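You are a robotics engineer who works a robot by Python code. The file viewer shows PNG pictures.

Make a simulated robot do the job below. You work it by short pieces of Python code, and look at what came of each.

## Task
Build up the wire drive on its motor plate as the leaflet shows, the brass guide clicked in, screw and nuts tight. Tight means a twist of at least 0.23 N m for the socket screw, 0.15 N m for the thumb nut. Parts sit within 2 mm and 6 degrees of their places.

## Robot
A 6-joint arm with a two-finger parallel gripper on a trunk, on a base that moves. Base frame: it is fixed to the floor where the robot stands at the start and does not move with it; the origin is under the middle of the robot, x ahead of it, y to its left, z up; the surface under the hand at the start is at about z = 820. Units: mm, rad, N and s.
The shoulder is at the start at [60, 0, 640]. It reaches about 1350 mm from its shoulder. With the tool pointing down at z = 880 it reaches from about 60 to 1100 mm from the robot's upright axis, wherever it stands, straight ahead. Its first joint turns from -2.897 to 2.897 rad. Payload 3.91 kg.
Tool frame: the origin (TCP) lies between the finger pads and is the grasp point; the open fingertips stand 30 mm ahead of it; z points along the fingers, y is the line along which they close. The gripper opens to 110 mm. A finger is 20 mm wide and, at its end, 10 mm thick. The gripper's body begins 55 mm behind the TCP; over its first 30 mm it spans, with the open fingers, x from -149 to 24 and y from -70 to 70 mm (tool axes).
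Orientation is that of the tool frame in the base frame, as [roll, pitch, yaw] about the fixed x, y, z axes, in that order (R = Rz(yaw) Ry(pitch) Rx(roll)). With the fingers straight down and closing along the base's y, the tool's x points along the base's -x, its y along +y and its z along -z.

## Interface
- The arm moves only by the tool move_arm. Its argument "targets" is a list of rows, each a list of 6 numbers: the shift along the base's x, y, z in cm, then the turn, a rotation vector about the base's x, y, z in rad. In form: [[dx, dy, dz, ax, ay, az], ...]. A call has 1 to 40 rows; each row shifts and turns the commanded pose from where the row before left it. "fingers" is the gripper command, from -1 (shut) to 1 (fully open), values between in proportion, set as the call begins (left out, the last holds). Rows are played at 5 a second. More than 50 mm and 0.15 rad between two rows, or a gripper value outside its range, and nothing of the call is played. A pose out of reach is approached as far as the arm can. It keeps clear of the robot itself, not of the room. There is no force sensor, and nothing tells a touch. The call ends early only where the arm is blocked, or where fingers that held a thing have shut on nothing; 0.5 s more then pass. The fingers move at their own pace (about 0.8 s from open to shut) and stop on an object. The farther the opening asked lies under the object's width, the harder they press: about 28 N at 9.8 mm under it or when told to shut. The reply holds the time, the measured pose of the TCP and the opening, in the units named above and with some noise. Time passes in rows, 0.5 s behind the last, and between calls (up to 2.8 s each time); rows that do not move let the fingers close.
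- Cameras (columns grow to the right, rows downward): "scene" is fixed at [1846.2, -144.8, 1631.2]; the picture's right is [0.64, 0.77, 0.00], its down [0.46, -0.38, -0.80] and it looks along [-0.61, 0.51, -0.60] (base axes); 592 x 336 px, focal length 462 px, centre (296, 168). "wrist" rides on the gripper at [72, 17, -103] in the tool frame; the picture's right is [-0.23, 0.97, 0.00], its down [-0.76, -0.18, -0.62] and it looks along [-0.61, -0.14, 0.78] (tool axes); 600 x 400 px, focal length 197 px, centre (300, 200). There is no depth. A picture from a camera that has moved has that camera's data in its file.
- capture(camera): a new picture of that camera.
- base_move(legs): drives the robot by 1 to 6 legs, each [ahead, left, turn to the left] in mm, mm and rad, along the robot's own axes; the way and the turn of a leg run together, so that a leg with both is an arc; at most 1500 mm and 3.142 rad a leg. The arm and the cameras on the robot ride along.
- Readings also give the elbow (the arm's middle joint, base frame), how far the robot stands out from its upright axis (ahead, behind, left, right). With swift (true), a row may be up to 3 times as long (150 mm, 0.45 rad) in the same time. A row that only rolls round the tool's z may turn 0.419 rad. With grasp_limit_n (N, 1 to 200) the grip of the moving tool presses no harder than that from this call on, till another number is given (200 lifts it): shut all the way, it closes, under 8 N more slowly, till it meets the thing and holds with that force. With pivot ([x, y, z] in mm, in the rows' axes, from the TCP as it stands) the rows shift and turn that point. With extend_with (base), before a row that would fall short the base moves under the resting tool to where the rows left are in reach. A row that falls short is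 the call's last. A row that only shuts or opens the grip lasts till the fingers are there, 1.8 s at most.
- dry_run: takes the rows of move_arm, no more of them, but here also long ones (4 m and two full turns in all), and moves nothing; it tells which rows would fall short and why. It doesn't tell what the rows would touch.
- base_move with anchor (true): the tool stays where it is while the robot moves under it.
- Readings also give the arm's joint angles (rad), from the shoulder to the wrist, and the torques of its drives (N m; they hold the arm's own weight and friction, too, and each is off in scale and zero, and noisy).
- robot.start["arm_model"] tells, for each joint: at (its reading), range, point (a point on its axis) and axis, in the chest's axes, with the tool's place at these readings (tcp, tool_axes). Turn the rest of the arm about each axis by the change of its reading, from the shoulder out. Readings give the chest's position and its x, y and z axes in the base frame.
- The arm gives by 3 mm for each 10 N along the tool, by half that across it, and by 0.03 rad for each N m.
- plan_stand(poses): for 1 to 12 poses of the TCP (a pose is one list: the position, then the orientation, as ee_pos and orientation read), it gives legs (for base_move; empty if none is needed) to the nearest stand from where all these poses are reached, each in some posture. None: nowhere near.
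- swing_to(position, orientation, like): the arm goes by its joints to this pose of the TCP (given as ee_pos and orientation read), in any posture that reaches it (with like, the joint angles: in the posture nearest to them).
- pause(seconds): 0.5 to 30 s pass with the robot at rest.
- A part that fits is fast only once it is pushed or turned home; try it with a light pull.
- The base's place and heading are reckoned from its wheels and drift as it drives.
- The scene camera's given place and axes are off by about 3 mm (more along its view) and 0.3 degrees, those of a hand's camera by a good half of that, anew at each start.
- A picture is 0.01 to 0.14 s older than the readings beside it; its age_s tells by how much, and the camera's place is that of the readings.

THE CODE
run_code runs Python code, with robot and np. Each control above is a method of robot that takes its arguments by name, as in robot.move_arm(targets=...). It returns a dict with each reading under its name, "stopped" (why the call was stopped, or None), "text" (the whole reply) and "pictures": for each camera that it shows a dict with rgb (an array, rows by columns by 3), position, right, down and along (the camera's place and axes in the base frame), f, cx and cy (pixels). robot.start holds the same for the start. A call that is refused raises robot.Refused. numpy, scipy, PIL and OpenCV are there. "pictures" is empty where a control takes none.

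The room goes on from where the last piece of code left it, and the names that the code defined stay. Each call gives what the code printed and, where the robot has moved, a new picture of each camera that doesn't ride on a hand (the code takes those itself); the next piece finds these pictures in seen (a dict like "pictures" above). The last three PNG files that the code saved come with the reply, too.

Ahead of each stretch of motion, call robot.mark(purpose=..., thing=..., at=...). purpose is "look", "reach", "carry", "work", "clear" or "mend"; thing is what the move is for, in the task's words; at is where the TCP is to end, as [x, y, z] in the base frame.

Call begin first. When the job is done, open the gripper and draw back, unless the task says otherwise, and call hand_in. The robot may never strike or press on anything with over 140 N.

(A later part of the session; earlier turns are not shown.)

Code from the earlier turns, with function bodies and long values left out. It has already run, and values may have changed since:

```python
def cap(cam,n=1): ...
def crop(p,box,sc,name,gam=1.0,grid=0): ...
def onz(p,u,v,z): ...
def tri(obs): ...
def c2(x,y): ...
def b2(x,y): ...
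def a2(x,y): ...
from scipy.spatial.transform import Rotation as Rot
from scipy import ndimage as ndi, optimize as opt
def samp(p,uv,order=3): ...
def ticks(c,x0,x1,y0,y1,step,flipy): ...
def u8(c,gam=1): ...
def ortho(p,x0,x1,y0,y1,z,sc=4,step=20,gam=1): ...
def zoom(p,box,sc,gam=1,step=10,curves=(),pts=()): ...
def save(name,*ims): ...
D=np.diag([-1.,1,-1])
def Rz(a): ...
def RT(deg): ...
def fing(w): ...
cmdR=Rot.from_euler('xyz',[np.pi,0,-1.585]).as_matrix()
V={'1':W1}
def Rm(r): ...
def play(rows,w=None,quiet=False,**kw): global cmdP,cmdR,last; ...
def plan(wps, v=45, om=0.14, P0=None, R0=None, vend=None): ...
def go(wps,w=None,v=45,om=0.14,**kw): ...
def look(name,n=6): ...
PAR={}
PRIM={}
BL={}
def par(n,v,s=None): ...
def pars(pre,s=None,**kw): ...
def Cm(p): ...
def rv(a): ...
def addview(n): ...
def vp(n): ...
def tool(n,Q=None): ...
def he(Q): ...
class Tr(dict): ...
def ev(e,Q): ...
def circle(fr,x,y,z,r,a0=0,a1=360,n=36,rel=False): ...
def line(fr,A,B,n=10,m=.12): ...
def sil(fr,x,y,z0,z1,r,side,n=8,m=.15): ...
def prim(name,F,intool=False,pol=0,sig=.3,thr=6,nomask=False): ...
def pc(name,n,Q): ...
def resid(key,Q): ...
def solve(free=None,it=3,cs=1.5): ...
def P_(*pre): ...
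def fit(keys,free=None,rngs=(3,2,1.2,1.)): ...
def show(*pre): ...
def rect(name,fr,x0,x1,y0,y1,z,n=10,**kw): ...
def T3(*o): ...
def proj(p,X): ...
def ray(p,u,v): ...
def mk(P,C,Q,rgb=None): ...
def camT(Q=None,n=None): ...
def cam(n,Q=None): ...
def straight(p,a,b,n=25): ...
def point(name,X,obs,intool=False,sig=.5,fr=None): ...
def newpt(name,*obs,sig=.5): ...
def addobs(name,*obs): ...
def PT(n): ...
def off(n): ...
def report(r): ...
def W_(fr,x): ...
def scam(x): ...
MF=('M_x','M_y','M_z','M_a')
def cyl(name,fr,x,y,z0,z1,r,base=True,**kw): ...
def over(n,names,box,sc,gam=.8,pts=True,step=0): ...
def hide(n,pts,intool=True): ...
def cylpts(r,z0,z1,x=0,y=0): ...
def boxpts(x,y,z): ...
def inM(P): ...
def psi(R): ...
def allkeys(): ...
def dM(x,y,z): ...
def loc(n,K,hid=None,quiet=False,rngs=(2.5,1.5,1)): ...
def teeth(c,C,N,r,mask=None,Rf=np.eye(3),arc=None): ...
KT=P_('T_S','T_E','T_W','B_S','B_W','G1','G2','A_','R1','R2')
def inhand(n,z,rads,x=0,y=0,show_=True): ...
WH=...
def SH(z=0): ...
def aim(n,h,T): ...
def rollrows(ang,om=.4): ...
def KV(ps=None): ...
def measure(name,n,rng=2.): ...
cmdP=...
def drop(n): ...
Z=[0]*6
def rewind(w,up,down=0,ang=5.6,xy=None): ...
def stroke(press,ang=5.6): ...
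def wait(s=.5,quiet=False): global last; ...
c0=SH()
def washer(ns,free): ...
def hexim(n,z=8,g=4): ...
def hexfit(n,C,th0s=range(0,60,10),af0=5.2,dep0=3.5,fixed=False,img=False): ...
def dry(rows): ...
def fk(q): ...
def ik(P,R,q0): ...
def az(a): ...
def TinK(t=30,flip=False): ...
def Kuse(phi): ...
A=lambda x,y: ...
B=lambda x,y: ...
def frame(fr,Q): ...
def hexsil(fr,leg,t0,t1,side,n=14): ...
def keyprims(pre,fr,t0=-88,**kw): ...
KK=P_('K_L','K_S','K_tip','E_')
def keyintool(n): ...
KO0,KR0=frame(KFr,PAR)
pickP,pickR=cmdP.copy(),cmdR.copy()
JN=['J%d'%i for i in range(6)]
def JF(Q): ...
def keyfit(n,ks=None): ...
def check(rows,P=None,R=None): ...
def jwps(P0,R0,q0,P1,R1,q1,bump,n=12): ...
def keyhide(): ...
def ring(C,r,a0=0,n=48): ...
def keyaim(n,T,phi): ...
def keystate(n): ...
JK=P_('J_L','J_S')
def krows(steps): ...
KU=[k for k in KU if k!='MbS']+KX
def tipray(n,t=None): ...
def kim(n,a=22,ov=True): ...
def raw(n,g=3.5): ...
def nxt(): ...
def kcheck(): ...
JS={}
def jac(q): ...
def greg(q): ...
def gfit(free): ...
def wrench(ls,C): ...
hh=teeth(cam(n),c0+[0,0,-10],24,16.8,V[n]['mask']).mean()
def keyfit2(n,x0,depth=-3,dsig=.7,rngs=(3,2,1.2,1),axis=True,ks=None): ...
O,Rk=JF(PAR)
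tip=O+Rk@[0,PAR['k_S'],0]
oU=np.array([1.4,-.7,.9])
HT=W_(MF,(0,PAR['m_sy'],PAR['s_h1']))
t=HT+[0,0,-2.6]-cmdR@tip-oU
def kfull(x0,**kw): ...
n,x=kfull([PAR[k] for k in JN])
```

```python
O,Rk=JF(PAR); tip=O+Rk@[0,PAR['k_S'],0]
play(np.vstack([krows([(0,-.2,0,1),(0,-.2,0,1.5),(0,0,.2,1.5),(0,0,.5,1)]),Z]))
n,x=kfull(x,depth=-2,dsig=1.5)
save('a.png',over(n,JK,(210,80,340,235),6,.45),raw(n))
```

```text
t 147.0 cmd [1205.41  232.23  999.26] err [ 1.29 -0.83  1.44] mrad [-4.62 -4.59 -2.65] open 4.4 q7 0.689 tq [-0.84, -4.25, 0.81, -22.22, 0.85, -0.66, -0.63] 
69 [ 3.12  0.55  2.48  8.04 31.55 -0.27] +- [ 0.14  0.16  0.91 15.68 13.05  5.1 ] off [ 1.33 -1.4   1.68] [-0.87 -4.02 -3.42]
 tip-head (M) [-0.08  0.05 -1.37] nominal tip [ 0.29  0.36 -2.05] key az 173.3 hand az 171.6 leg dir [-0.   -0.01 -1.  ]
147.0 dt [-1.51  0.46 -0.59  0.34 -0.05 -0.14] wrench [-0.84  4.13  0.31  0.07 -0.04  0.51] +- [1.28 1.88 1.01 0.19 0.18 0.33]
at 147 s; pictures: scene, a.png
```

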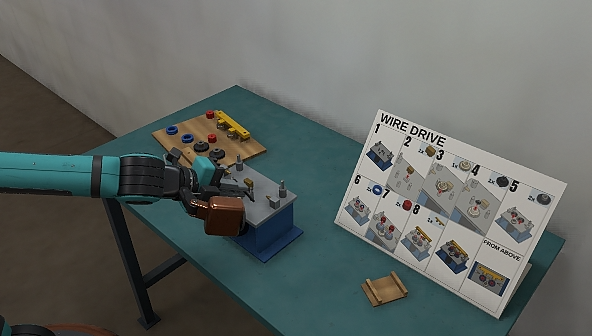

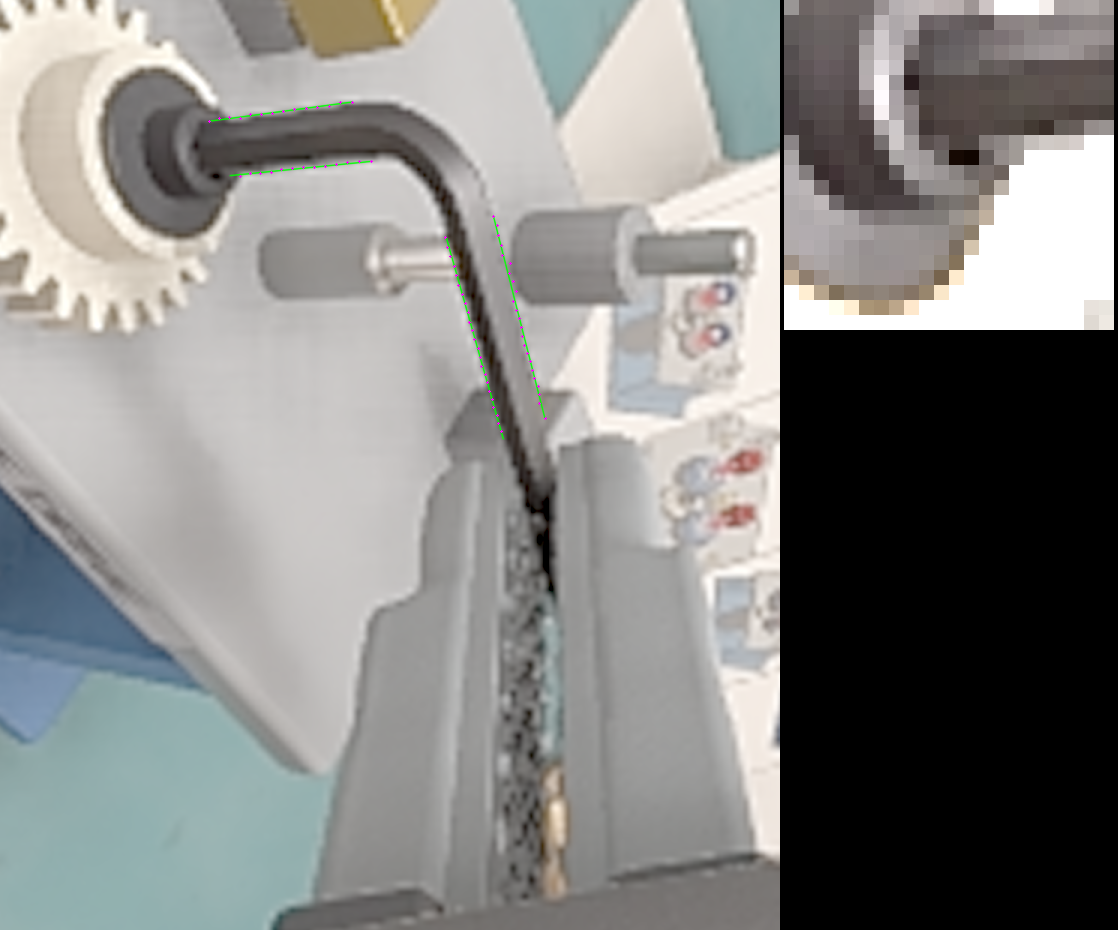

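```python
O,Rk=JF(PAR); tip=O+Rk@[0,PAR['k_S'],0]
play(np.vstack([krows([(0,-.7,.3,0),(0,0,1,0),(0,0,1.2,0)]),Z]))
n,x=kfull(x,depth=0,dsig=3)
save('a.png',over(n,JK,(210,80,340,235),6,.45),zoom(cam(n),(225,85,270,120),16,.4))
```

```text
t 148.0 cmd [1205.5   231.53 1001.76] err [ 1.5  -2.23  1.64] mrad [-0.82 -6.16 -7.62] open 4.4 q7 0.703 tq [0.39, -4.96, 2.05, -22.97, 0.67, -0.48, -0.33] 
70 [ 3.1   0.52  2.77 -3.29 32.62 -1.23] +- [ 0.14  0.17  0.91 16.   13.06  5.32] off [ 0.92 -1.27  0.7 ] [-1.84 -7.29 -5.35]
 tip-head (M) [-0.09  0.06 -0.22] nominal tip [-0.26 -0.46 -0.03] key az 173.2 hand az 171.4 leg dir [ 0.  0. -1.]
148.0 dt [-0.28 -0.41 -1.34  0.17  0.13  0.16] wrench [-0.93  0.01  1.43 -0.06  0.05 -0.04] +- [1.28 1.88 1.01 0.19 0.18 0.33]
at 148 s; pictures: scene, a.png
```

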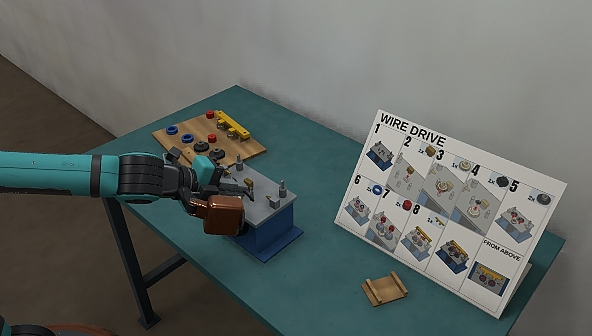

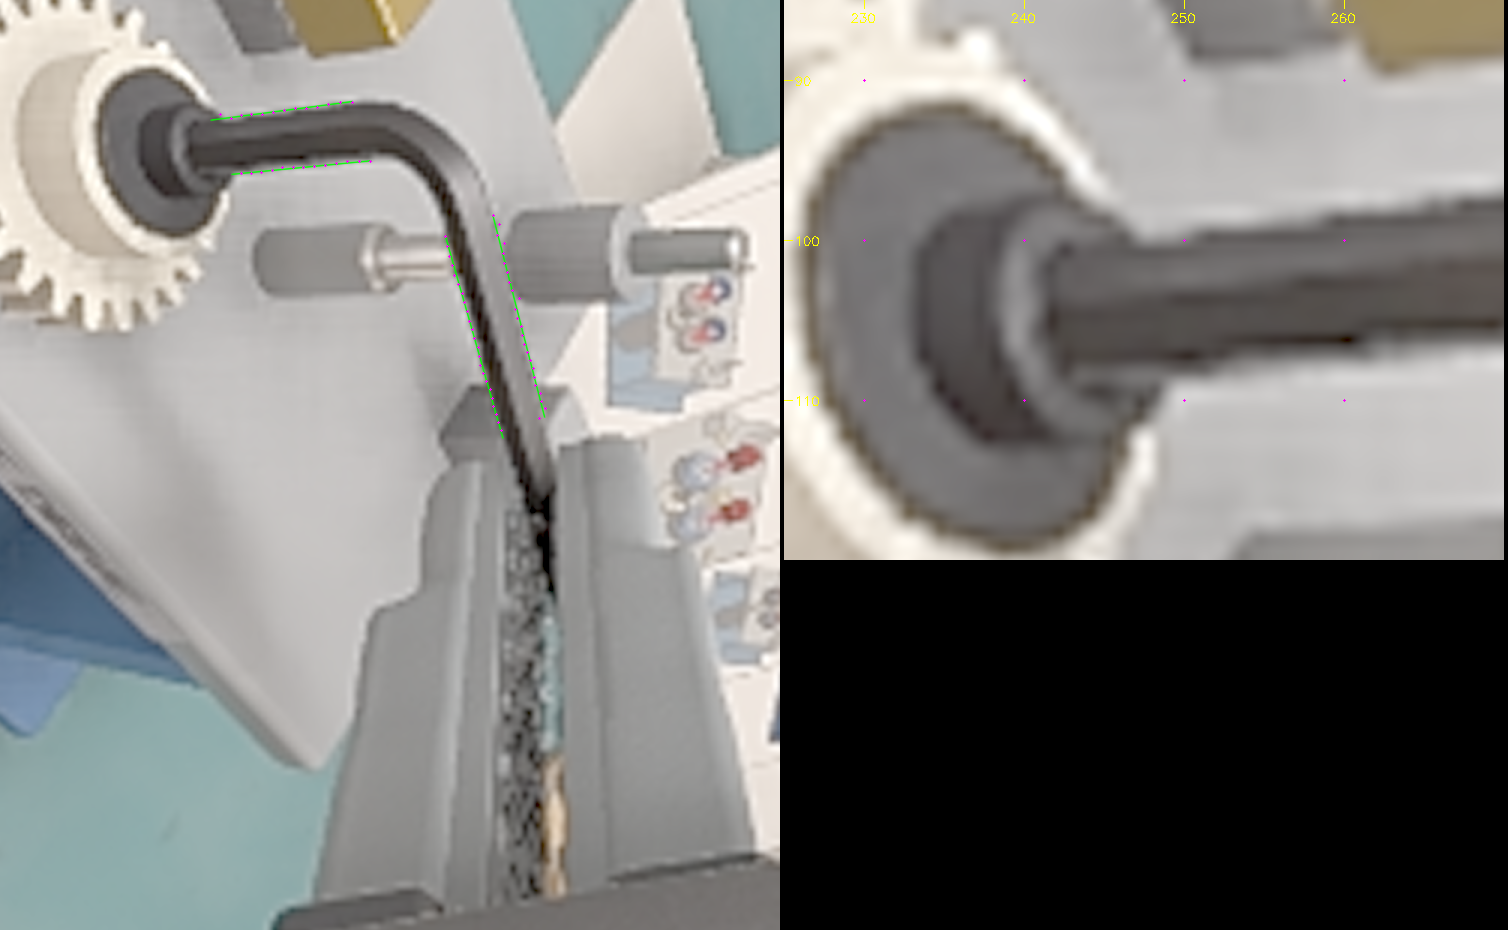

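```python
play(np.vstack([krows([(0,0,1,0),(0,0,2,0)]),Z]))
n,x=kfull(x,axis=False)
if off(n)[0][2]>-.3 and abs(x[5])<20:
    play(np.vstack([krows([(0,0,3,0),(0,0,6,0),(0,0,3,0)]),Z])); n,x=kfull(x,axis=False,ks=P_('J_')); V[n]['rgb']=cap('wrist',20)['rgb']; hexfit(n,HT)
save('a.png',over(n,P_('J_'),(190,70,320,190),6,.45),hexim(n,7.6,3),hexim('54',7.6,3))
```

```text
t 148.8 cmd [1205.5   231.53 1004.76] err [ 1.   -1.73  1.54] mrad [ 0.76 -2.35 -4.61] open 4.4 q7 0.71 tq [-0.35, -4.58, 2.01, -23.39, 0.45, -0.93, -0.37] 
71 [  2.88   0.39   3.22 -12.05  24.01   8.72] +- [ 0.24  0.18  1.03 31.63 19.89  5.26] off [ 0.38 -0.66  0.59] [-0.73 -1.63 -3.48]
 tip-head (M) [-0.47  1.85  2.82] nominal tip [-1.02  0.23  3.14] key az 172.6 hand az 171.6 leg dir [-0.01  0.01 -1.  ]
148.8 dt [-1.02 -0.02 -1.75 -0.06 -0.32  0.12] wrench [-0.25  1.75  1.21 -0.07 -0.08 -0.1 ] +- [1.26 1.86 1.01 0.19 0.18 0.32]
t 149.7 cmd [1205.5   231.53 1016.76] err [1.   0.87 0.44] mrad [ 0.76 -2.35 -4.61] open 4.4 q7 0.756 tq [0.6, -4.86, 2.33, -22.31, 0.54, -0.85, -0.49] 
72 [ 3.    0.33  3.55 23.47 37.19  9.14] +- [ 0.17  0.17  0.99 11.15 12.53  5.28] off [ 0.36 -0.64  0.65] [-0.31 -1.49 -3.98]
 tip-head (M) [-1.17  0.65 15.02] nominal tip [-1.03  0.29 15.22] key az 173.2 hand az 171.5 leg dir [-0.02 -0.02 -1.  ]
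149.7 dt [-0.07 -0.47 -0.62  0.04 -0.21 -0.  ] wrench [ 0.29  0.26  0.83  0.01 -0.03  0.03] +- [1.19 1.77 1.01 0.19 0.18 0.31]
72 best [54.46 -0.05 -0.18  5.25  2.74 -0.02] [(62.4, 54.5), (62.4, 54.5), (62.4, 54.4), (62.8, 56.0), (62.8, 56.0), (62.8, 56.1)]
at 150 s; pictures: scene, a.png
```

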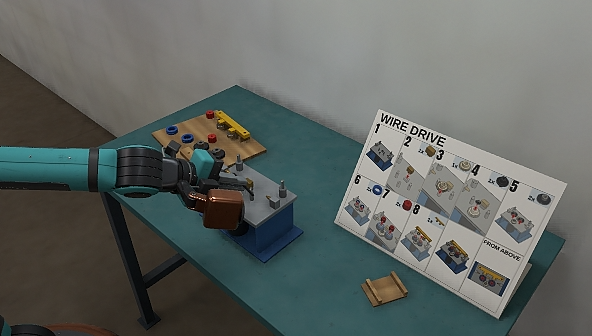

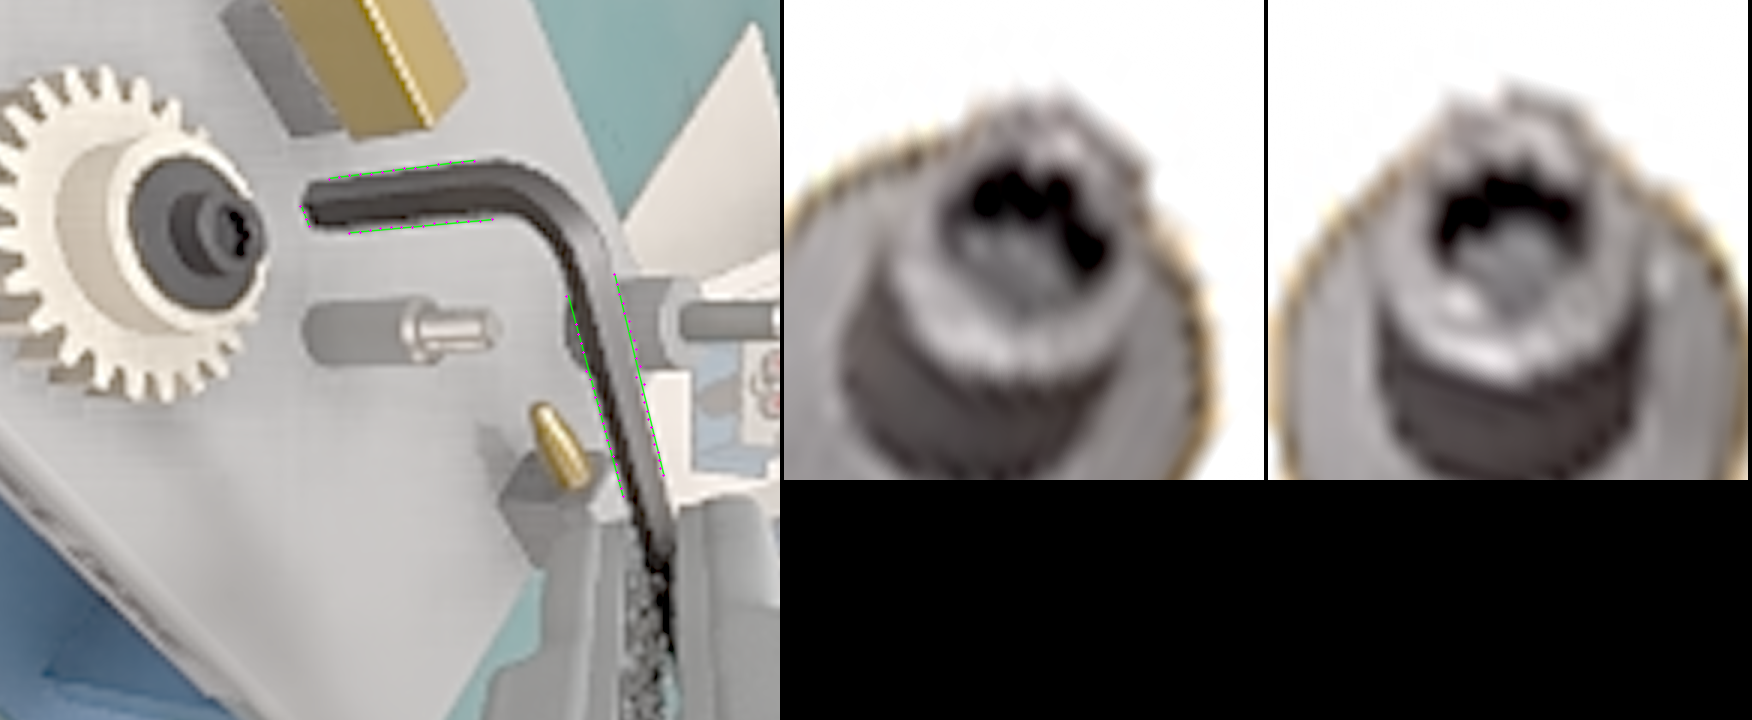

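```python
PAR.update(zip(JN,[3.05,.4,3.0,8,33,3])); O,Rk=JF(PAR)
KT0=KO0+KR0@[-2,0,0]; Rp=KR0@Rk.T; Pp=KT0-Rp@O-np.array([1.2,-.4,1.6])
robot.mark(purpose='carry',thing='hex key',at=Pp.tolist())
P1=cmdP+[0,0,22]; q0=ik(P1,cmdR,np.array(last['joint angles'])); P2=Pp+[0,-8,60]; q1=ik(P2,Rp,np.array([.76,.46,0,1.29,.47,1.62,2.68]))
rows=plan([(P1,None)]+jwps(P1,cmdR,q0,P2,Rp,q1,[0,-30,45])+[(Pp+[0,0,22],None),(Pp+[0,0,7],None)],v=35,om=.13); check(rows[:]) ; dry(rows)
```

```text
[[244.32 161.47  51.78   0.4    0.67   0.39   0.8    9.44   0.  ]
 [248.79 178.4   68.71   0.41   0.62   0.44   0.88  16.89   0.05]
 [244.83 190.71  81.03   0.44   0.6    0.53   1.    19.95   0.13]
 [240.78 187.03  91.3    0.47   0.58   0.62   1.12  19.39   0.13]
 [236.36 182.94 100.14   0.49   0.57   0.71   1.23  19.2    0.13]
 [231.47 179.78 105.92   0.52   0.56   0.79   1.34  19.17   0.13]
 [225.69 177.13 111.94   0.54   0.55   0.87   1.44  19.41   0.13]
 [218.98 175.2  114.02   0.56   0.54   0.95   1.55  19.84   0.13]
 [211.49 174.31 114.08   0.58   0.54   1.02   1.65  20.33   0.13]
 [202.92 173.93 167.09   0.6    0.53   1.09   1.75  21.22   0.13]
 [193.36 174.02 999.     0.62   0.52   1.16   1.85  22.21   0.13]
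 [183.16 172.52 999.     0.64   0.51   1.22   1.96  22.93   0.13]
 [172.17 162.55 999.     0.66   0.5    1.28   2.05  24.05   0.13]
 [160.7  151.57 999.     0.67   0.49   1.34   2.15  25.04   0.13]
 [149.04 140.22 999.     0.69   0.48   1.4    2.25  25.65   0.13]
 [137.3  127.92 999.     0.7    0.48   1.46   2.35  26.58   0.13]
 [125.9  113.88 999.     0.72   0.47   1.51   2.45  27.12   0.13]
 [114.91  96.06 999.     0.73   0.46   1.57   2.55  27.46   0.13]
 [104.9   77.68 999.     0.75   0.45   1.62   2.65  27.87   0.13]
 [ 88.26  50.8  999.     0.75   0.44   1.62   2.68  28.94   0.06]
 [ 73.08  26.04 999.     0.75   0.45   1.58   2.67  25.09   0.  ]
 [ 68.64  16.6  999.     0.75   0.45   1.57   2.66   9.44   0.  ]]
every row is in reach
at 150 s; pictures: scene
```

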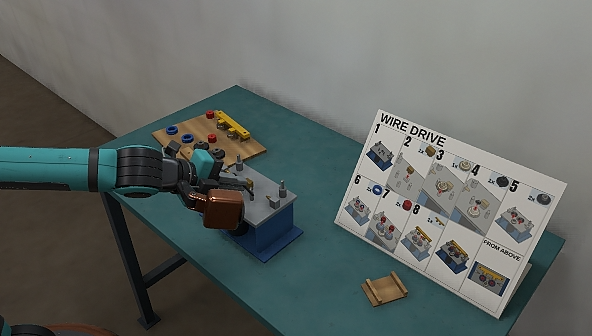

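```python
play(np.vstack([rows,Z]))
n=nxt(); loc(n,P_('E_'),keyhide()); x=keyfit2(n,[PAR[k] for k in JN],axis=False,ks=P_('J_'))
P,R=tool(n); O,Rk=JF(PAR); print('key vs rest',KR0.T@(P+R@O-KO0),Rot.from_matrix(KR0.T@R@Rk).as_rotvec()*1e3)
save('a.png',over(n,P_('J_','E_'),(200,30,370,220),5,.6))
```

```text
t 155.2 cmd [1531.91  378.3   868.63] err [ 0.89 -0.9   0.57] mrad [ 0.31 -0.92 -0.31] open 4.4 q7 2.658 tq [1.66, -53.02, 1.38, -19.57, 0.66, 0.45, -0.42] 
73 P [1532.57  378.36  869.44] inM [382.31  28.31 -60.25] psi -109.06 off [0.67 0.06 0.81] [-0.76 -2.38 -0.06] n 15 mad 0.06
73 [ 3.08  0.31  3.78 19.53 37.15  5.45] +- [ 0.18  0.16  1.03 10.17 13.89  4.77] off [0.67 0.06 0.81] [-0.76 -2.38 -0.06]
 tip-head (M) [ 363.52  135.12 -111.05] nominal tip [ 363.86  134.74 -110.51] key az 69.8 hand az 70.9 leg dir [-0.94  0.35  0.01]
key vs rest [-1.74  0.85  5.65] [ 8.98 -2.45 -4.41]
at 155 s; pictures: scene, a.png
```

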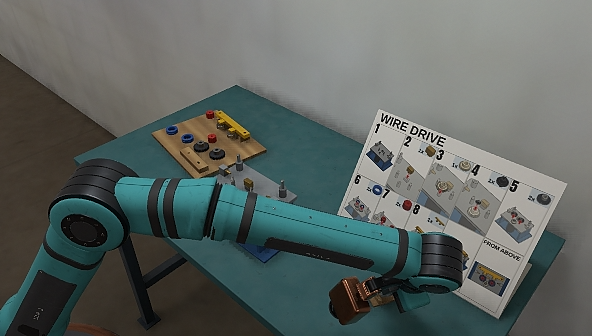

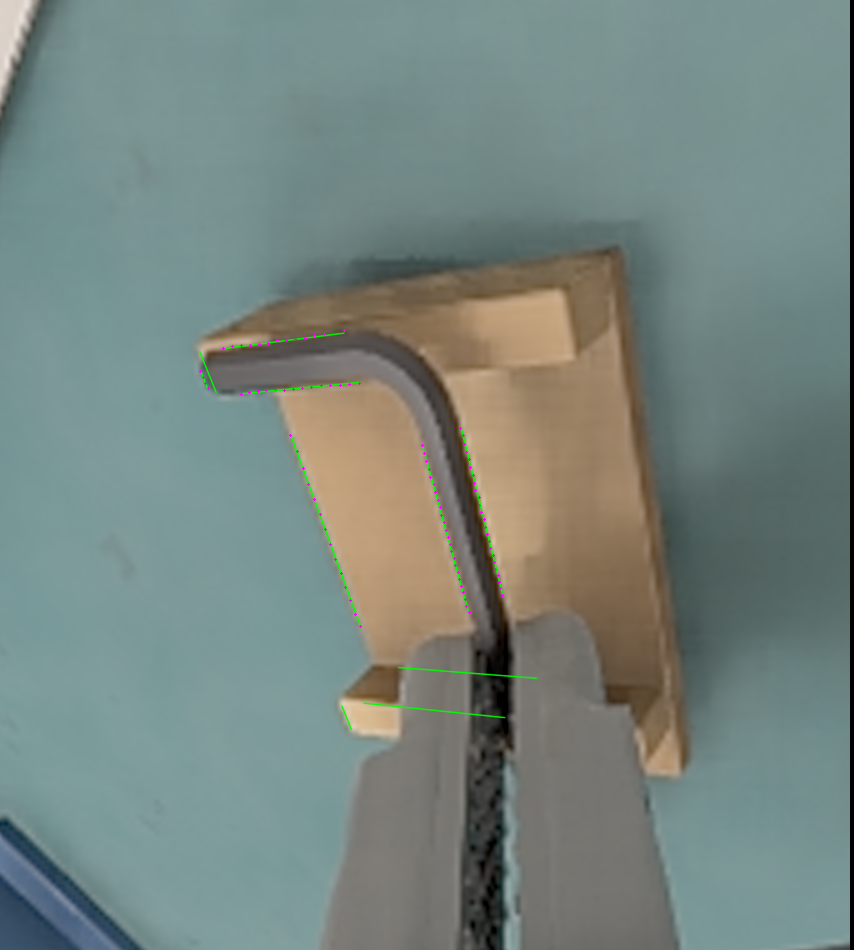

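```python
d=KR0@[1.3,-.6,0]
play([np.r_[d+[0,0,-.5],0,0,0],[0,0,-2,0,0,0],[0,0,-2.2,0,0,0],[0,0,-1.3,0,0,0]])
robot.mark(purpose='clear',thing='hex key',at=(cmdP-40*cmdR[:,2]).tolist())
play(np.vstack([Z,plan([(cmdP-40*cmdR[:,2],None)],v=14)]),w=12.5)
n=nxt(); loc(n,P_('E_'))
save('a.png',over(n,KK,(200,30,370,220),4,.6))
g=lambda n,i:ortho(cam(n),PAR['G%dx'%i]-27,PAR['G%dx'%i]+27,PAR['G%dy'%i]-27,PAR['G%dy'%i]+27,841.3,11,0,.6)
save('b.png',g('19',2),g('4',2),g('3',1))
for n_,i in (('19',2),('18',2),('4',2),('3',2),('3',1),('2',1),('18',1),('12',1)):
    C=np.array([PAR['G%dx'%i],PAR['G%dy'%i],841.3]); d=cam(n_)['position']-C; a=np.degrees(np.arctan2(d[1],d[0]))
    print(n_,i,[(N,'%.1f %.1f'%(abs(h),np.degrees(np.angle(h))/N)) for N in (30,31,32,33,34,36) for h in [teeth(cam(n_),C,N,22.4,V[n_]['mask'])@[-1,0,1.3]]])
```

```text
t 156.2 cmd [1532.91  379.32  862.63] err [1.29 0.08 1.37] mrad [ 0.31 -0.92 -0.31] open 4.4 q7 2.655 tq [0.99, -51.95, 0.71, -20.71, 0.85, 0.58, -0.34] 
t 158.0 cmd [1551.69  373.93  897.54] err [ 1.11 -0.53  1.36] mrad [-4.13 -1.5  -1.24] open 12.3 q7 2.665 tq [1.57, -54.45, 0.99, -20.48, 0.61, 0.6, -0.51] 
74 P [1552.93  373.91  899.17] inM [401.94  21.34 -30.51] psi -109.16 off [ 1.24 -0.02  1.64] [-2.22 -1.18 -1.82] n 44 mad 0.13
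19 2 [(30, '9.1 5.9'), (31, '1.8 -4.3'), (32, '0.6 0.1'), (33, '0.3 2.8'), (34, '0.4 -2.3'), (36, '0.1 -1.0')]
18 2 [(30, '7.8 5.9'), (31, '1.4 -5.7'), (32, '0.7 0.5'), (33, '0.2 1.7'), (34, '0.4 -3.3'), (36, '0.1 1.9')]
4 2 [(30, '10.0 5.9'), (31, '1.0 -3.7'), (32, '0.3 -1.9'), (33, '0.1 4.5'), (34, '0.4 -0.7'), (36, '0.0 3.8')]
3 2 [(30, '9.1 5.9'), (31, '0.6 1.1'), (32, '0.6 -1.8'), (33, '0.1 0.6'), (34, '0.3 0.8'), (36, '0.2 1.2')]
3 1 [(30, '13.0 -1.0'), (31, '6.6 -0.9'), (32, '2.5 2.7'), (33, '1.6 3.1'), (34, '1.4 -2.7'), (36, '1.1 1.4')]
2 1 [(30, '3.1 -1.1'), (31, '1.1 5.7'), (32, '0.4 4.2'), (33, '0.1 5.1'), (34, '0.3 0.2'), (36, '0.0 1.5')]
18 1 [(30, '3.2 -0.5'), (31, '1.7 -0.9'), (32, '0.9 -1.7'), (33, '0.1 3.3'), (34, '0.7 4.0'), (36, '0.2 -0.9')]
12 1 [(30, '3.4 -0.7'), (31, '1.1 -5.1'), (32, '0.3 -5.2'), (33, '0.4 -2.2'), (34, '0.4 -1.9'), (36, '0.3 5.0')]
at 158 s; pictures: scene, a.png, b.png
```

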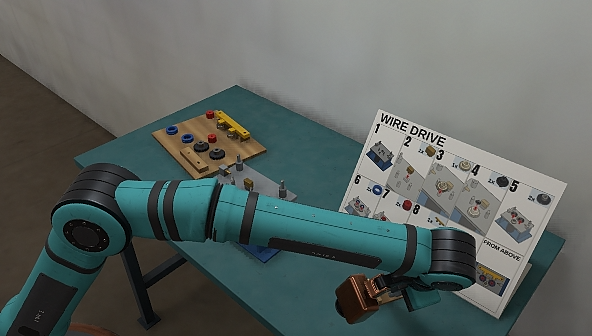

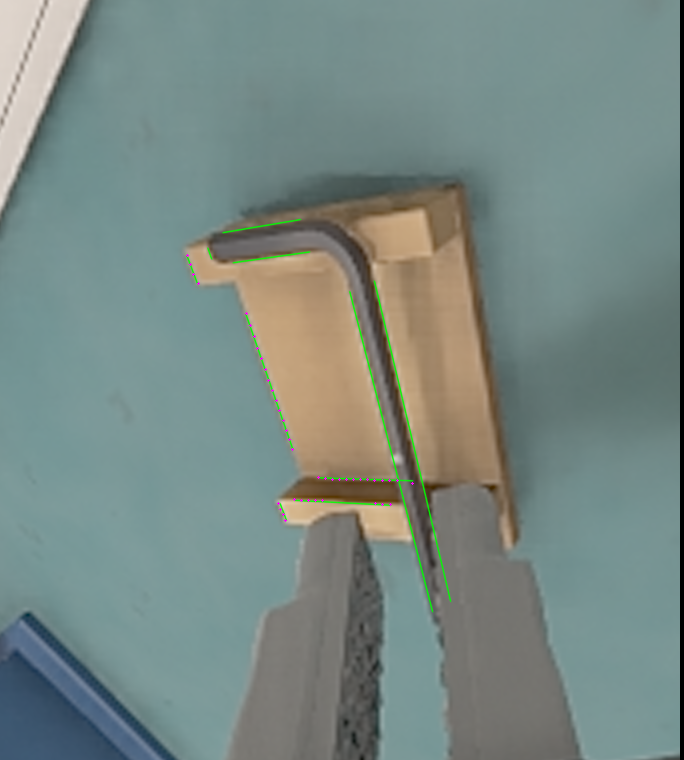

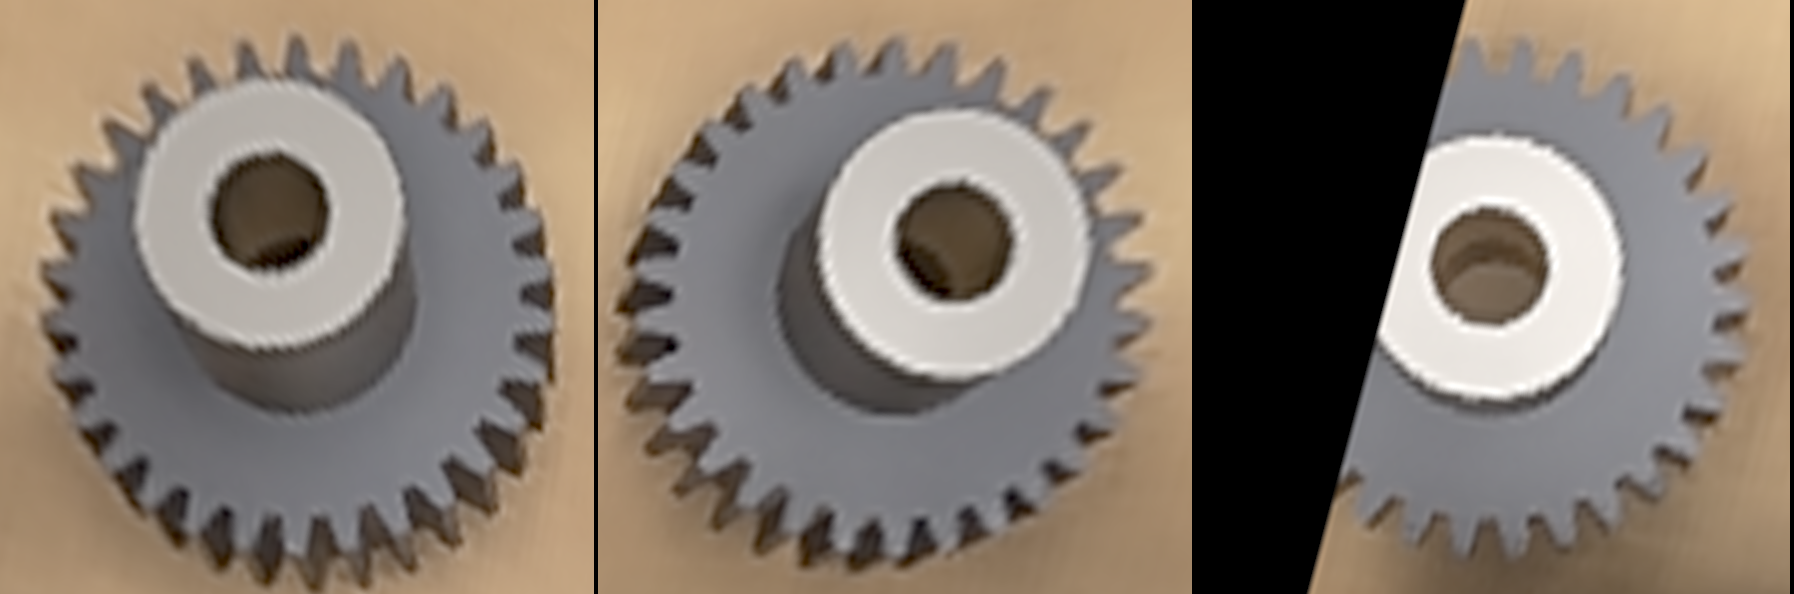

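```python
for n_ in ('23','49','54','55','60','66','70','72'):
    hh=teeth(cam(n_),c0+[0,0,-10],24,17,V[n_]['mask']).mean(); print(n_,'pinion phase %.2f %.1f'%(np.degrees(np.angle(hh))/24,abs(hh)),end='; ')
def GT(i): return np.array([PAR['G%dx'%i],PAR['G%dy'%i],PAR['G_z']])
robot.mark(purpose='reach',thing='first dark gear',at=(GT(2)+[0,0,20.5]).tolist())
oT=np.array([.9,-1.1,1.7])
rows=plan([([1500,330,1000],rv(np.radians(15)*az(70)*1)@RT(-98)),([1330,290,1045],RT(-72)),([1030,335,1040],RT(-28)),([900,378,965],RT(-5)),(GT(2)-oT+[0,0,55],RT(0))])
print(Rot.from_matrix(cmdR@RT(-110).T).as_rotvec()); check(rows); dry(rows)
```

```text
23 pinion phase 2.64 29.1; 49 pinion phase 2.44 44.5; 54 pinion phase 2.24 36.2; 55 pinion phase 2.30 37.2; 60 pinion phase 2.07 32.4; 66 pinion phase 1.96 31.7; 70 pinion phase 1.78 35.8; 72 pinion phase 1.82 34.7; [0.14 0.49 0.01]
[[ 96.34  55.34 999.     0.76   0.42   1.63   2.66  11.9    0.03]
 [117.19  81.65 999.     0.75   0.37   1.62   2.63  31.74   0.08]
 [145.9  118.07 999.     0.73   0.3    1.61   2.59  43.64   0.11]
 [171.19 150.04 999.     0.7    0.23   1.6    2.54  41.52   0.11]
 [181.42 161.27 999.     0.65   0.17   1.58   2.48  43.64   0.13]
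 [191.96 170.3  999.     0.6    0.11   1.56   2.43  43.64   0.13]
 [202.79 178.4  999.     0.53   0.05   1.54   2.38  43.64   0.13]
 [206.75 185.96 170.28   0.47  -0.     1.53   2.34  43.42   0.12]
 [193.02 185.24  75.56   0.4   -0.     1.52   2.3   43.64   0.11]
 [180.53 184.52  74.84   0.33  -0.     1.52   2.25  43.64   0.11]
 [169.28 183.8   74.12   0.26  -0.     1.52   2.22  43.64   0.11]
 [159.28 183.09  73.4    0.19  -0.     1.51   2.18  43.64   0.11]
 [150.52 182.37  72.68   0.11  -0.     1.51   2.14  43.64   0.11]
 [142.95 181.65  80.96   0.04  -0.     1.51   2.1   43.64   0.11]
 [135.18 178.89  85.2   -0.03  -0.     1.51   2.06  43.14   0.11]
 [116.44 157.92 142.24  -0.09  -0.     1.47   2.01  43.64   0.11]
 [ 94.18 136.96 121.27  -0.14  -0.     1.44   1.95  43.64   0.11]
 [ 69.17 115.99 100.3   -0.2   -0.     1.4    1.89  43.64   0.11]
 [ 44.76  86.04  70.35  -0.23  -0.     1.36   1.85  41.92   0.08]
 [ 27.11  58.3   42.62  -0.26  -0.     1.31   1.83  31.74   0.04]
 [ 20.52  47.9   32.22  -0.26  -0.     1.29   1.82  11.9    0.02]]
every row is in reach
at 158 s; pictures: scene
```

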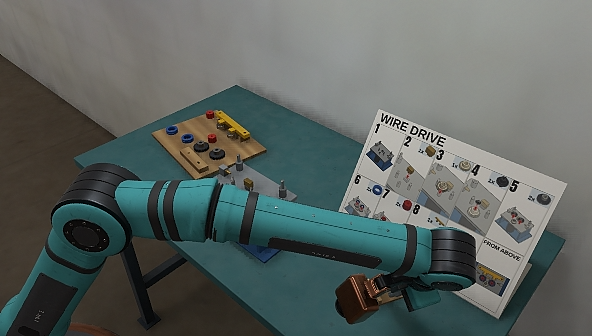

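```python
play(np.vstack([rows,Z]),w=36)
def pickround(KTs,top,depth,held,rads,v=14):
    # from the hover pose: measure, go down, measure, centre while closing
    n=nxt(); loc(n,KTs)
    play(np.vstack([plan([(aim(n,[0,0,30],top()-[0,0,depth-.8]),None)],v=v),Z]))
    n=nxt(); loc(n,KTs); t=aim(n,[0,0,30],top()-[0,0,depth]); assert np.linalg.norm(t-cmdP)<3
    play([np.r_[t-cmdP,0,0,0],Z,Z],w=0)
    n=nxt(); loc(n,[k for k in KTs if not k.startswith(held[0])],held[1]); P,R=tool(n); hz=P[2]-top()[2]
    h,im=inhand(n,hz,rads); return n,h,im
HGr=[cylpts(25,30,43),cylpts(12,20,32)]; GR=[(5.13,0,360),(11.06,-40,40),(11.06,150,210)]
n,h,im=pickround(KT,lambda:GT(2),9.5,('G2',HGr),GR)
def gearphase(n,h):
    hh=teeth(camT(PAR,n),h+[0,0,12],30,22.4,V[n]['mask'],D,arc=(120,240))@[-1,0,1.3]; ph=np.degrees(np.angle(hh))/30; print('gear phase in hand %.2f amp %.1f'%(ph,abs(hh))); return ph
gearphase(n,h); print(psi(tool(n)[1]))
save('a.png',im)
```

```text
t 163.4 cmd [868.53 385.51 906.9 ] err [ 0.87  0.49 -0.3 ] mrad [ 0.59 -2.    1.59] open 36.3 q7 1.812 tq [0.92, -34.81, 2.17, -19.62, 0.04, -0.04, -0.44] 
75 P [868.99 385.42 908.34] inM [-275.14  118.64  -21.35] psi 0.06 off [ 0.45 -0.1   1.43] [ 1.1  -1.78  1.1 ] n 226 mad 0.07
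  point inM [-275.09  118.67  -51.35] to go (M) [  0.26  -1.08 -33.43]
t 164.5 cmd [868.93 384.48 873.47] err [1.27 0.12 0.63] mrad [ 0.6  -3.    1.59] open 36.3 q7 1.813 tq [1.4, -34.83, 2.0, -20.71, 0.12, 0.13, -0.39] 
76 P [869.39 383.08 873.63] inM [-275.04  116.28  -56.06] psi 0.06 off [ 0.46 -1.39  0.16] [ 0.18 -1.84  0.97] n 213 mad 0.08
  point inM [-274.98  116.28  -86.06] to go (M) [0.16 1.31 0.48]
t 165.2 cmd [868.92 385.8  873.95] err [ 1.18 -0.5   0.25] mrad [-1.59 -3.    1.59] open 21.3 q7 1.812 tq [1.65, -35.44, 1.61, -21.94, 0.1, -0.11, -0.49] 
77 P [869.56 385.11 874.35] inM [-274.61  118.26  -55.34] psi 0.05 off [ 0.64 -0.69  0.4 ] [-1.75 -2.49  0.89] n 165 mad 0.07
in hand [ 0.2   0.06 20.74] [np.float64(5.13), np.float64(11.02), np.float64(11.03)] ['0.14', '0.14', '0.35']
gear phase in hand 5.67 amp 4.0
0.05140218463401412
at 165 s; pictures: scene, a.png
```

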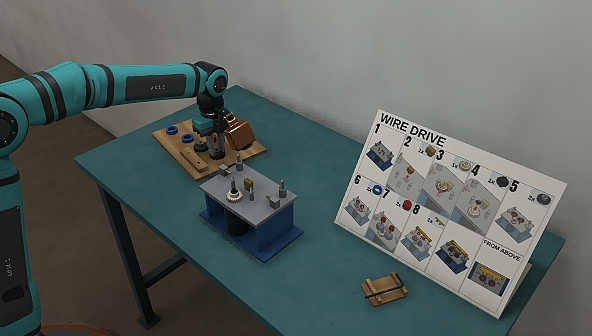

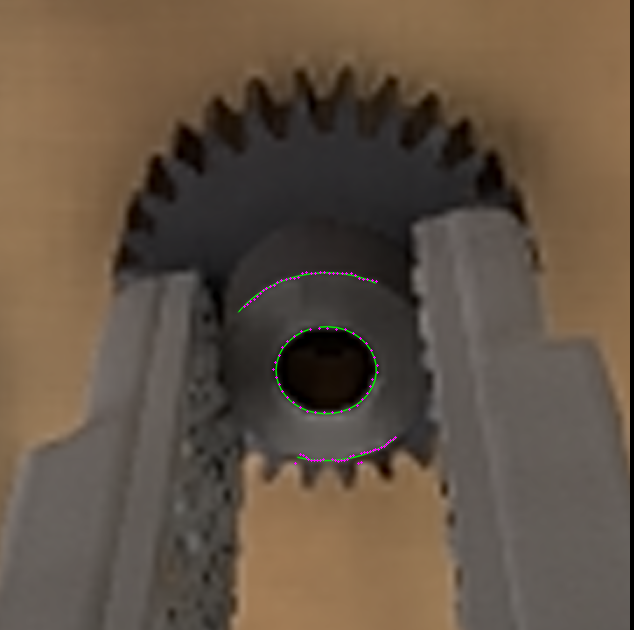

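```python
def ST(i,z=0): return W_(MF,((-1 if i==1 else 1)*PAR['m_dx'],PAR['m_dy'],z))
def meshpsi(i,ph,near,pp=2.1):
    d=ST(i)-SH(); al=np.degrees(np.arctan2(d[1],d[0])); fg=al+180-12*((pp-al)/15+.5); return near+((fg-ph-near+6)%12-6)
ps=meshpsi(2,5.78,18); hb=np.array([h[0],h[1],h[2]+22.2]); print(ps,hb)
oM=np.array([1.0,-.4,1.0])
robot.mark(purpose='carry',thing='first dark gear',at=ST(2,hb[2]).tolist())
def carry_to(T,ps,via,lift=15):
    p0=psi(cmdR); p0=p0+360*(p0<-95)
    a=plan([(cmdP+[0,0,lift],None)],v=14)[:-1]; P1=cmdP+a[:,:3].sum(0)
    b=plan([(v_,RT(p0+(ps-p0)*f_)) for v_,f_ in via]+[(T,RT(ps))],P0=P1)
    play(np.vstack([a,b,Z]))
T=ST(2,hb[2]+46)-oM
carry_to(T,ps,[([890,370,965],.2),([1000,320,1045],.5),(T+[-15,0,24],1)])
KS=P_('Md','Mp','Mq','Xw')
for k in P_('Xw'): PRIM[k]['nomask']=False
WH[3]=[W_(MF,q) for q in cylpts(1,0,1,0,-44.3)]
WH.append([W_(MF,q) for q in cylpts(1,0,1,0,-44.3)]); WH=WH[:3]
n=nxt(); loc(n,KV(),HGr); h2,im=inhand(n,h[2],GR); gearphase(n,h2)
play(np.vstack([plan([(aim(n,hb,ST(2,24.5)),None)],v=9),Z]))
n=nxt(); loc(n,KV(),HGr); aim(n,hb,ST(2,24.5))
save('a.png',over(n,KV(),(100,0,500,250),3),im)
```

```text
17.934544560227977 [ 0.2   0.06 42.94]
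t 169.3 cmd [1190.09  286.53 1017.63] err [-1.09 -1.63  2.07] mrad [ 0.02 -5.25 -2.43] open 21.3 q7 0.981 tq [1.71, -24.75, 1.02, -21.21, 0.12, -0.1, -0.23] 
78 P [1190.09  285.25 1018.88] inM [ 30.84 -21.05  89.2 ] psi 17.81 off [ 0.01 -1.27  1.25] [-0.86 -3.41 -2.13] n 191 mad 0.12
in hand [ 0.16  0.05 20.74] [np.float64(5.15), np.float64(11.09), np.float64(11.06)] ['0.16', '0.10', '0.39']
gear phase in hand 5.36 amp 2.8
  point inM [ 30.78 -21.09  46.25] to go (M) [  1.16   0.77 -21.75]
t 170.4 cmd [1191.14  287.44  995.87] err [-0.14 -0.94 -0.57] mrad [-2.5  -3.96 -2.43] open 21.3 q7 0.979 tq [0.72, -25.45, 1.62, -22.71, 0.06, -0.34, -0.29] 
79 P [1191.3   286.83  996.46] inM [ 32.24 -19.64  66.78] psi 17.83 off [ 0.16 -0.61  0.59] [-2.71 -1.64 -1.77] n 190 mad 0.11
  point inM [ 32.09 -19.74  23.83] to go (M) [-0.15 -0.57  0.67]
at 170 s; pictures: scene, a.png
```

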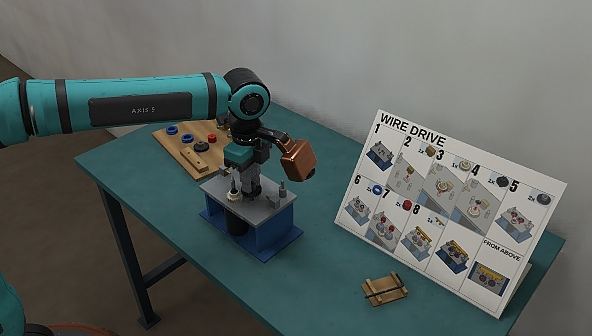

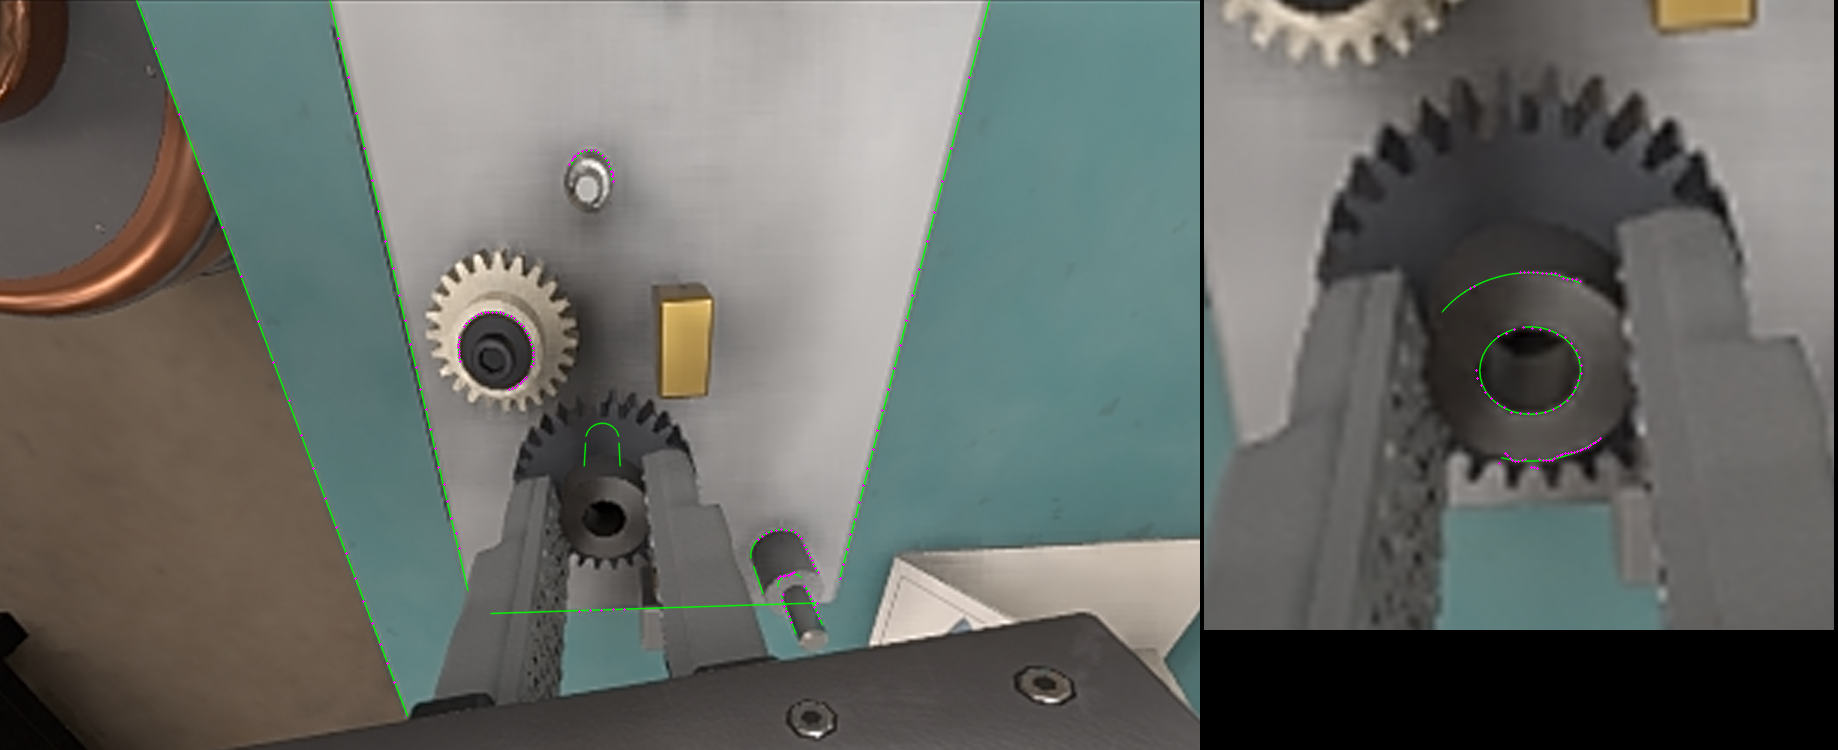

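```python
def insert(n,hb,Tf,zs,H,v=3.5,tol=1.8):
    for i,z in enumerate(zs):
        t=aim(n,hb,Tf(z))
        if i==0: w=[(np.r_[t[:2],cmdP[2]-.3],None),(t,None)]; rows=np.vstack([np.r_[w[0][0]-cmdP,0,0,0],plan(w[1:],v=2.2,P0=w[0][0])])
        else: rows=plan([(np.r_[cmdP[:2],t[2]],None)],v=v)
        play(rows); n=nxt(); loc(n,KV(),H); P,R=tool(n); e=(P+R@hb)[2]-Tf(z)[2]; print('   short by %.2f'%e)
        if e>tol: return n,False
    return n,True
hh=teeth(cam(n),c0+[0,0,-10],24,17,V[n]['mask2']).mean(); print('pinion phase %.2f'%(np.degrees(np.angle(hh))/24))
n,ok=insert(n,hb,lambda z:ST(2,z),[17.5,6.5,-.7],HGr); print(ok); aim(n,hb,ST(2)); wrench([last],ST(2,10))
save('a.png',zoom(cam(n),(220,80,380,230),6,.6,0))
```

```text
pinion phase 1.86
  point inM [ 32.09 -19.74  23.83] to go (M) [-0.15 -0.57 -6.33]
t 171.6 cmd [1191.06  286.85  989.54] err [-0.66 -1.15  1.66] mrad [ 1.15 -4.88 -2.43] open 21.3 q7 0.977 tq [1.81, -26.07, 0.79, -20.05, -0.25, 0.29, -0.3] 
80 P [1191.64  285.79  991.36] inM [ 32.44 -20.71  61.68] psi 17.84 off [ 0.58 -1.06  1.82] [ 0.12 -1.78 -1.65] n 188 mad 0.11
   short by 1.23
  point inM [ 32.31 -20.69  18.73] to go (M) [ -0.37   0.38 -12.23]
t 173.3 cmd [1191.06  286.85  977.3 ] err [ 1.54 -0.75  2.1 ] mrad [-0.6  -3.34 -2.43] open 21.3 q7 0.976 tq [2.52, -25.71, 1.75, -21.58, -0.21, -0.03, -0.33] 
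81 P [1191.74  286.    978.75] inM [ 32.57 -20.52  49.06] psi 17.85 off [ 0.68 -0.85  1.44] [-2.   -1.51 -1.55] n 180 mad 0.13
   short by -0.38
  point inM [ 32.41 -20.59   6.12] to go (M) [-0.48  0.28 -6.82]
t 174.0 cmd [1191.06  286.85  970.49] err [ 1.14 -1.95  2.31] mrad [ 0.53 -2.98 -2.42] open 21.3 q7 0.976 tq [2.41, -25.0, 1.8, -21.78, -0.66, 0.21, -0.4] 
82 P [1191.71  285.91  972.98] inM [ 32.53 -20.6   43.29] psi 17.84 off [ 0.65 -0.94  2.49] [-0.03 -0.72 -1.67] n 168 mad 0.11
   short by 1.05
True
  point inM [ 32.35 -20.59   0.35] to go (M) [-0.41  0.28 -0.35]
174.0 dt [ 1.76 -0.48 -0.69 -0.81  0.34 -0.06] wrench [ 2.91 -1.9   1.26 -0.05 -0.    0.06] +- [0.9  1.03 1.15 0.19 0.18 0.07]
at 174 s; pictures: scene, a.png
```

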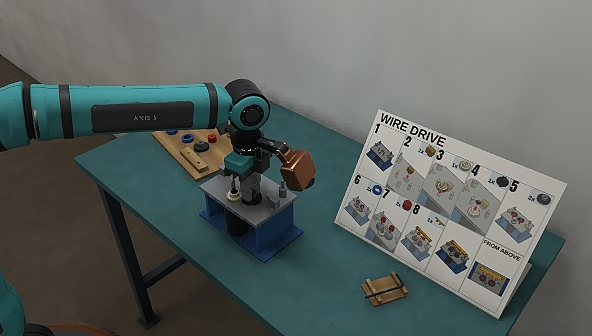

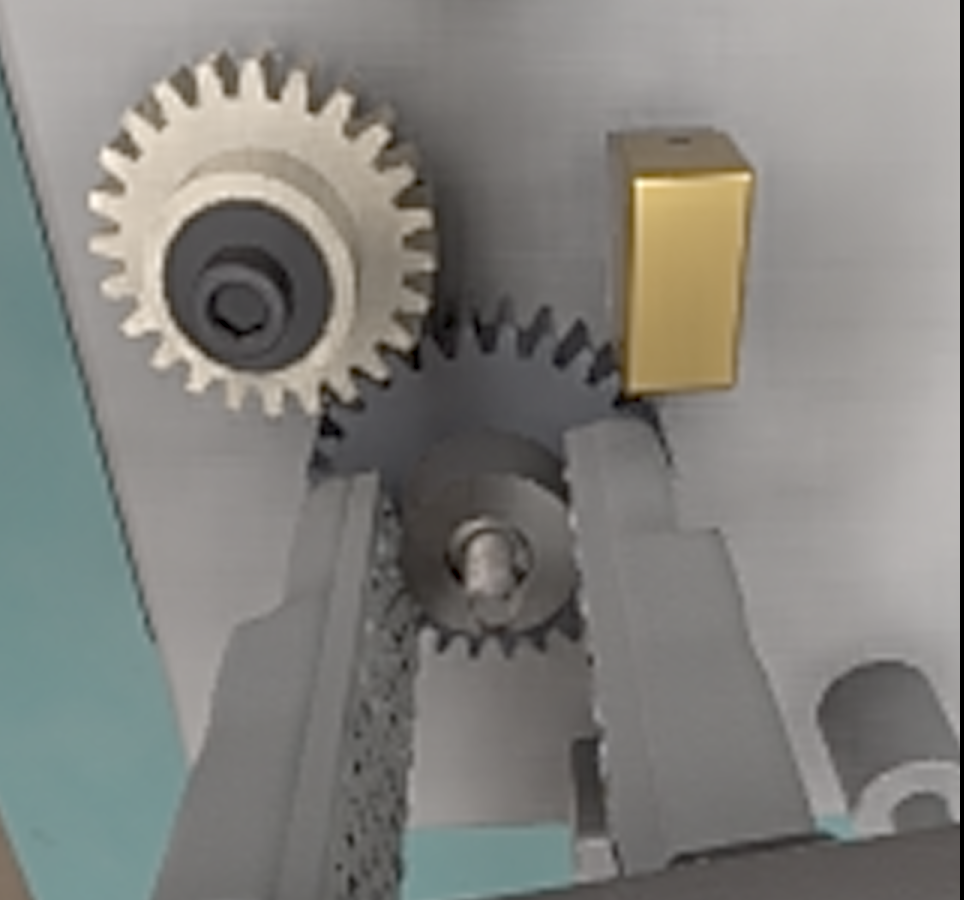

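```python
robot.mark(purpose='clear',thing='first dark gear',at=(cmdP+[0,0,45]).tolist())
play([Z],w=34)
KT=[k for k in KT if not k.startswith('G2')]
robot.mark(purpose='reach',thing='second dark gear',at=(GT(1)+[0,0,20.5]).tolist())
oT=np.array([.7,-.8,1.0])
rows=plan([(cmdP+[0,0,50],None),([1030,320,1025],RT(55)),([840,362,960],RT(93)),(GT(1)-oT+[0,0,55],RT(100))])
play(np.vstack([rows,Z]))
n,h,im=pickround(KT,lambda:GT(1),9.5,('G1',HGr),GR)
ph=gearphase(n,h); print(psi(tool(n)[1]))
for k in (1,2):
    m=str(int(n)-k); hh=teeth(cam(m),GT(1)-[0,0,12.2],30,22.4,V[m]['mask'])@[-1,0,1.3]; print(np.degrees(np.angle(hh))/30,abs(hh))
save('a.png',im)
```

```text
t 174.6 cmd [1191.06  286.85  970.49] err [ 1.74 -0.45  0.41] mrad [-0.6  -3.34 -2.43] open 34.3 q7 0.976 tq [0.24, -24.33, 0.96, -21.3, 0.2, -0.11, -0.4] 
t 178.8 cmd [804.91 369.16 907.6 ] err [ 2.79 -1.76  1.9 ] mrad [1.34 3.89 1.27] open 34.3 q7 0.164 tq [-0.21, -34.49, 1.64, -20.84, 0.11, -0.21, -0.42] 
83 P [805.37 367.15 909.33] inM [-340.55  108.51  -20.36] psi 99.99 off [ 0.46 -2.01  1.72] [ 1.51  3.36 -0.23] n 345 mad 0.08
  point inM [-340.65  108.56  -50.36] to go (M) [  0.48   1.11 -34.42]
t 180.0 cmd [805.25 370.32 873.18] err [1.45 0.48 1.42] mrad [-3.4   2.03 -0.74] open 34.3 q7 0.162 tq [-0.07, -36.48, 1.46, -21.67, 0.19, -0.27, -0.27] 
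84 P [806.21 369.46 874.6 ] inM [-339.42  110.69  -55.09] psi 99.97 off [ 0.97 -0.86  1.42] [-1.69  1.23 -0.44] n 332 mad 0.09
  point inM [-339.47  110.65  -85.09] to go (M) [-0.7  -0.97 -0.49]
t 180.7 cmd [804.67 369.27 872.69] err [ 1.73 -1.07  1.71] mrad [-0.71 -1.74 -0.74] open 21.4 q7 0.166 tq [0.42, -35.72, 1.85, -20.23, 0.6, -0.05, -0.31] 
85 P [805.88 368.51 874.35] inM [-339.87  109.8   -55.33] psi 99.99 off [ 1.21 -0.76  1.67] [-1.54 -0.72 -0.23] n 259 mad 0.09
in hand [ 0.84  0.06 20.75] [np.float64(5.12), np.float64(11.02), np.float64(11.06)] ['0.11', '0.15', '0.10']
gear phase in hand -5.11 amp 6.2
99.9866104920131
-0.9027837735268993 4.592605563413427
-0.8730180265919856 3.940044605048826
at 181 s; pictures: scene, a.png
```

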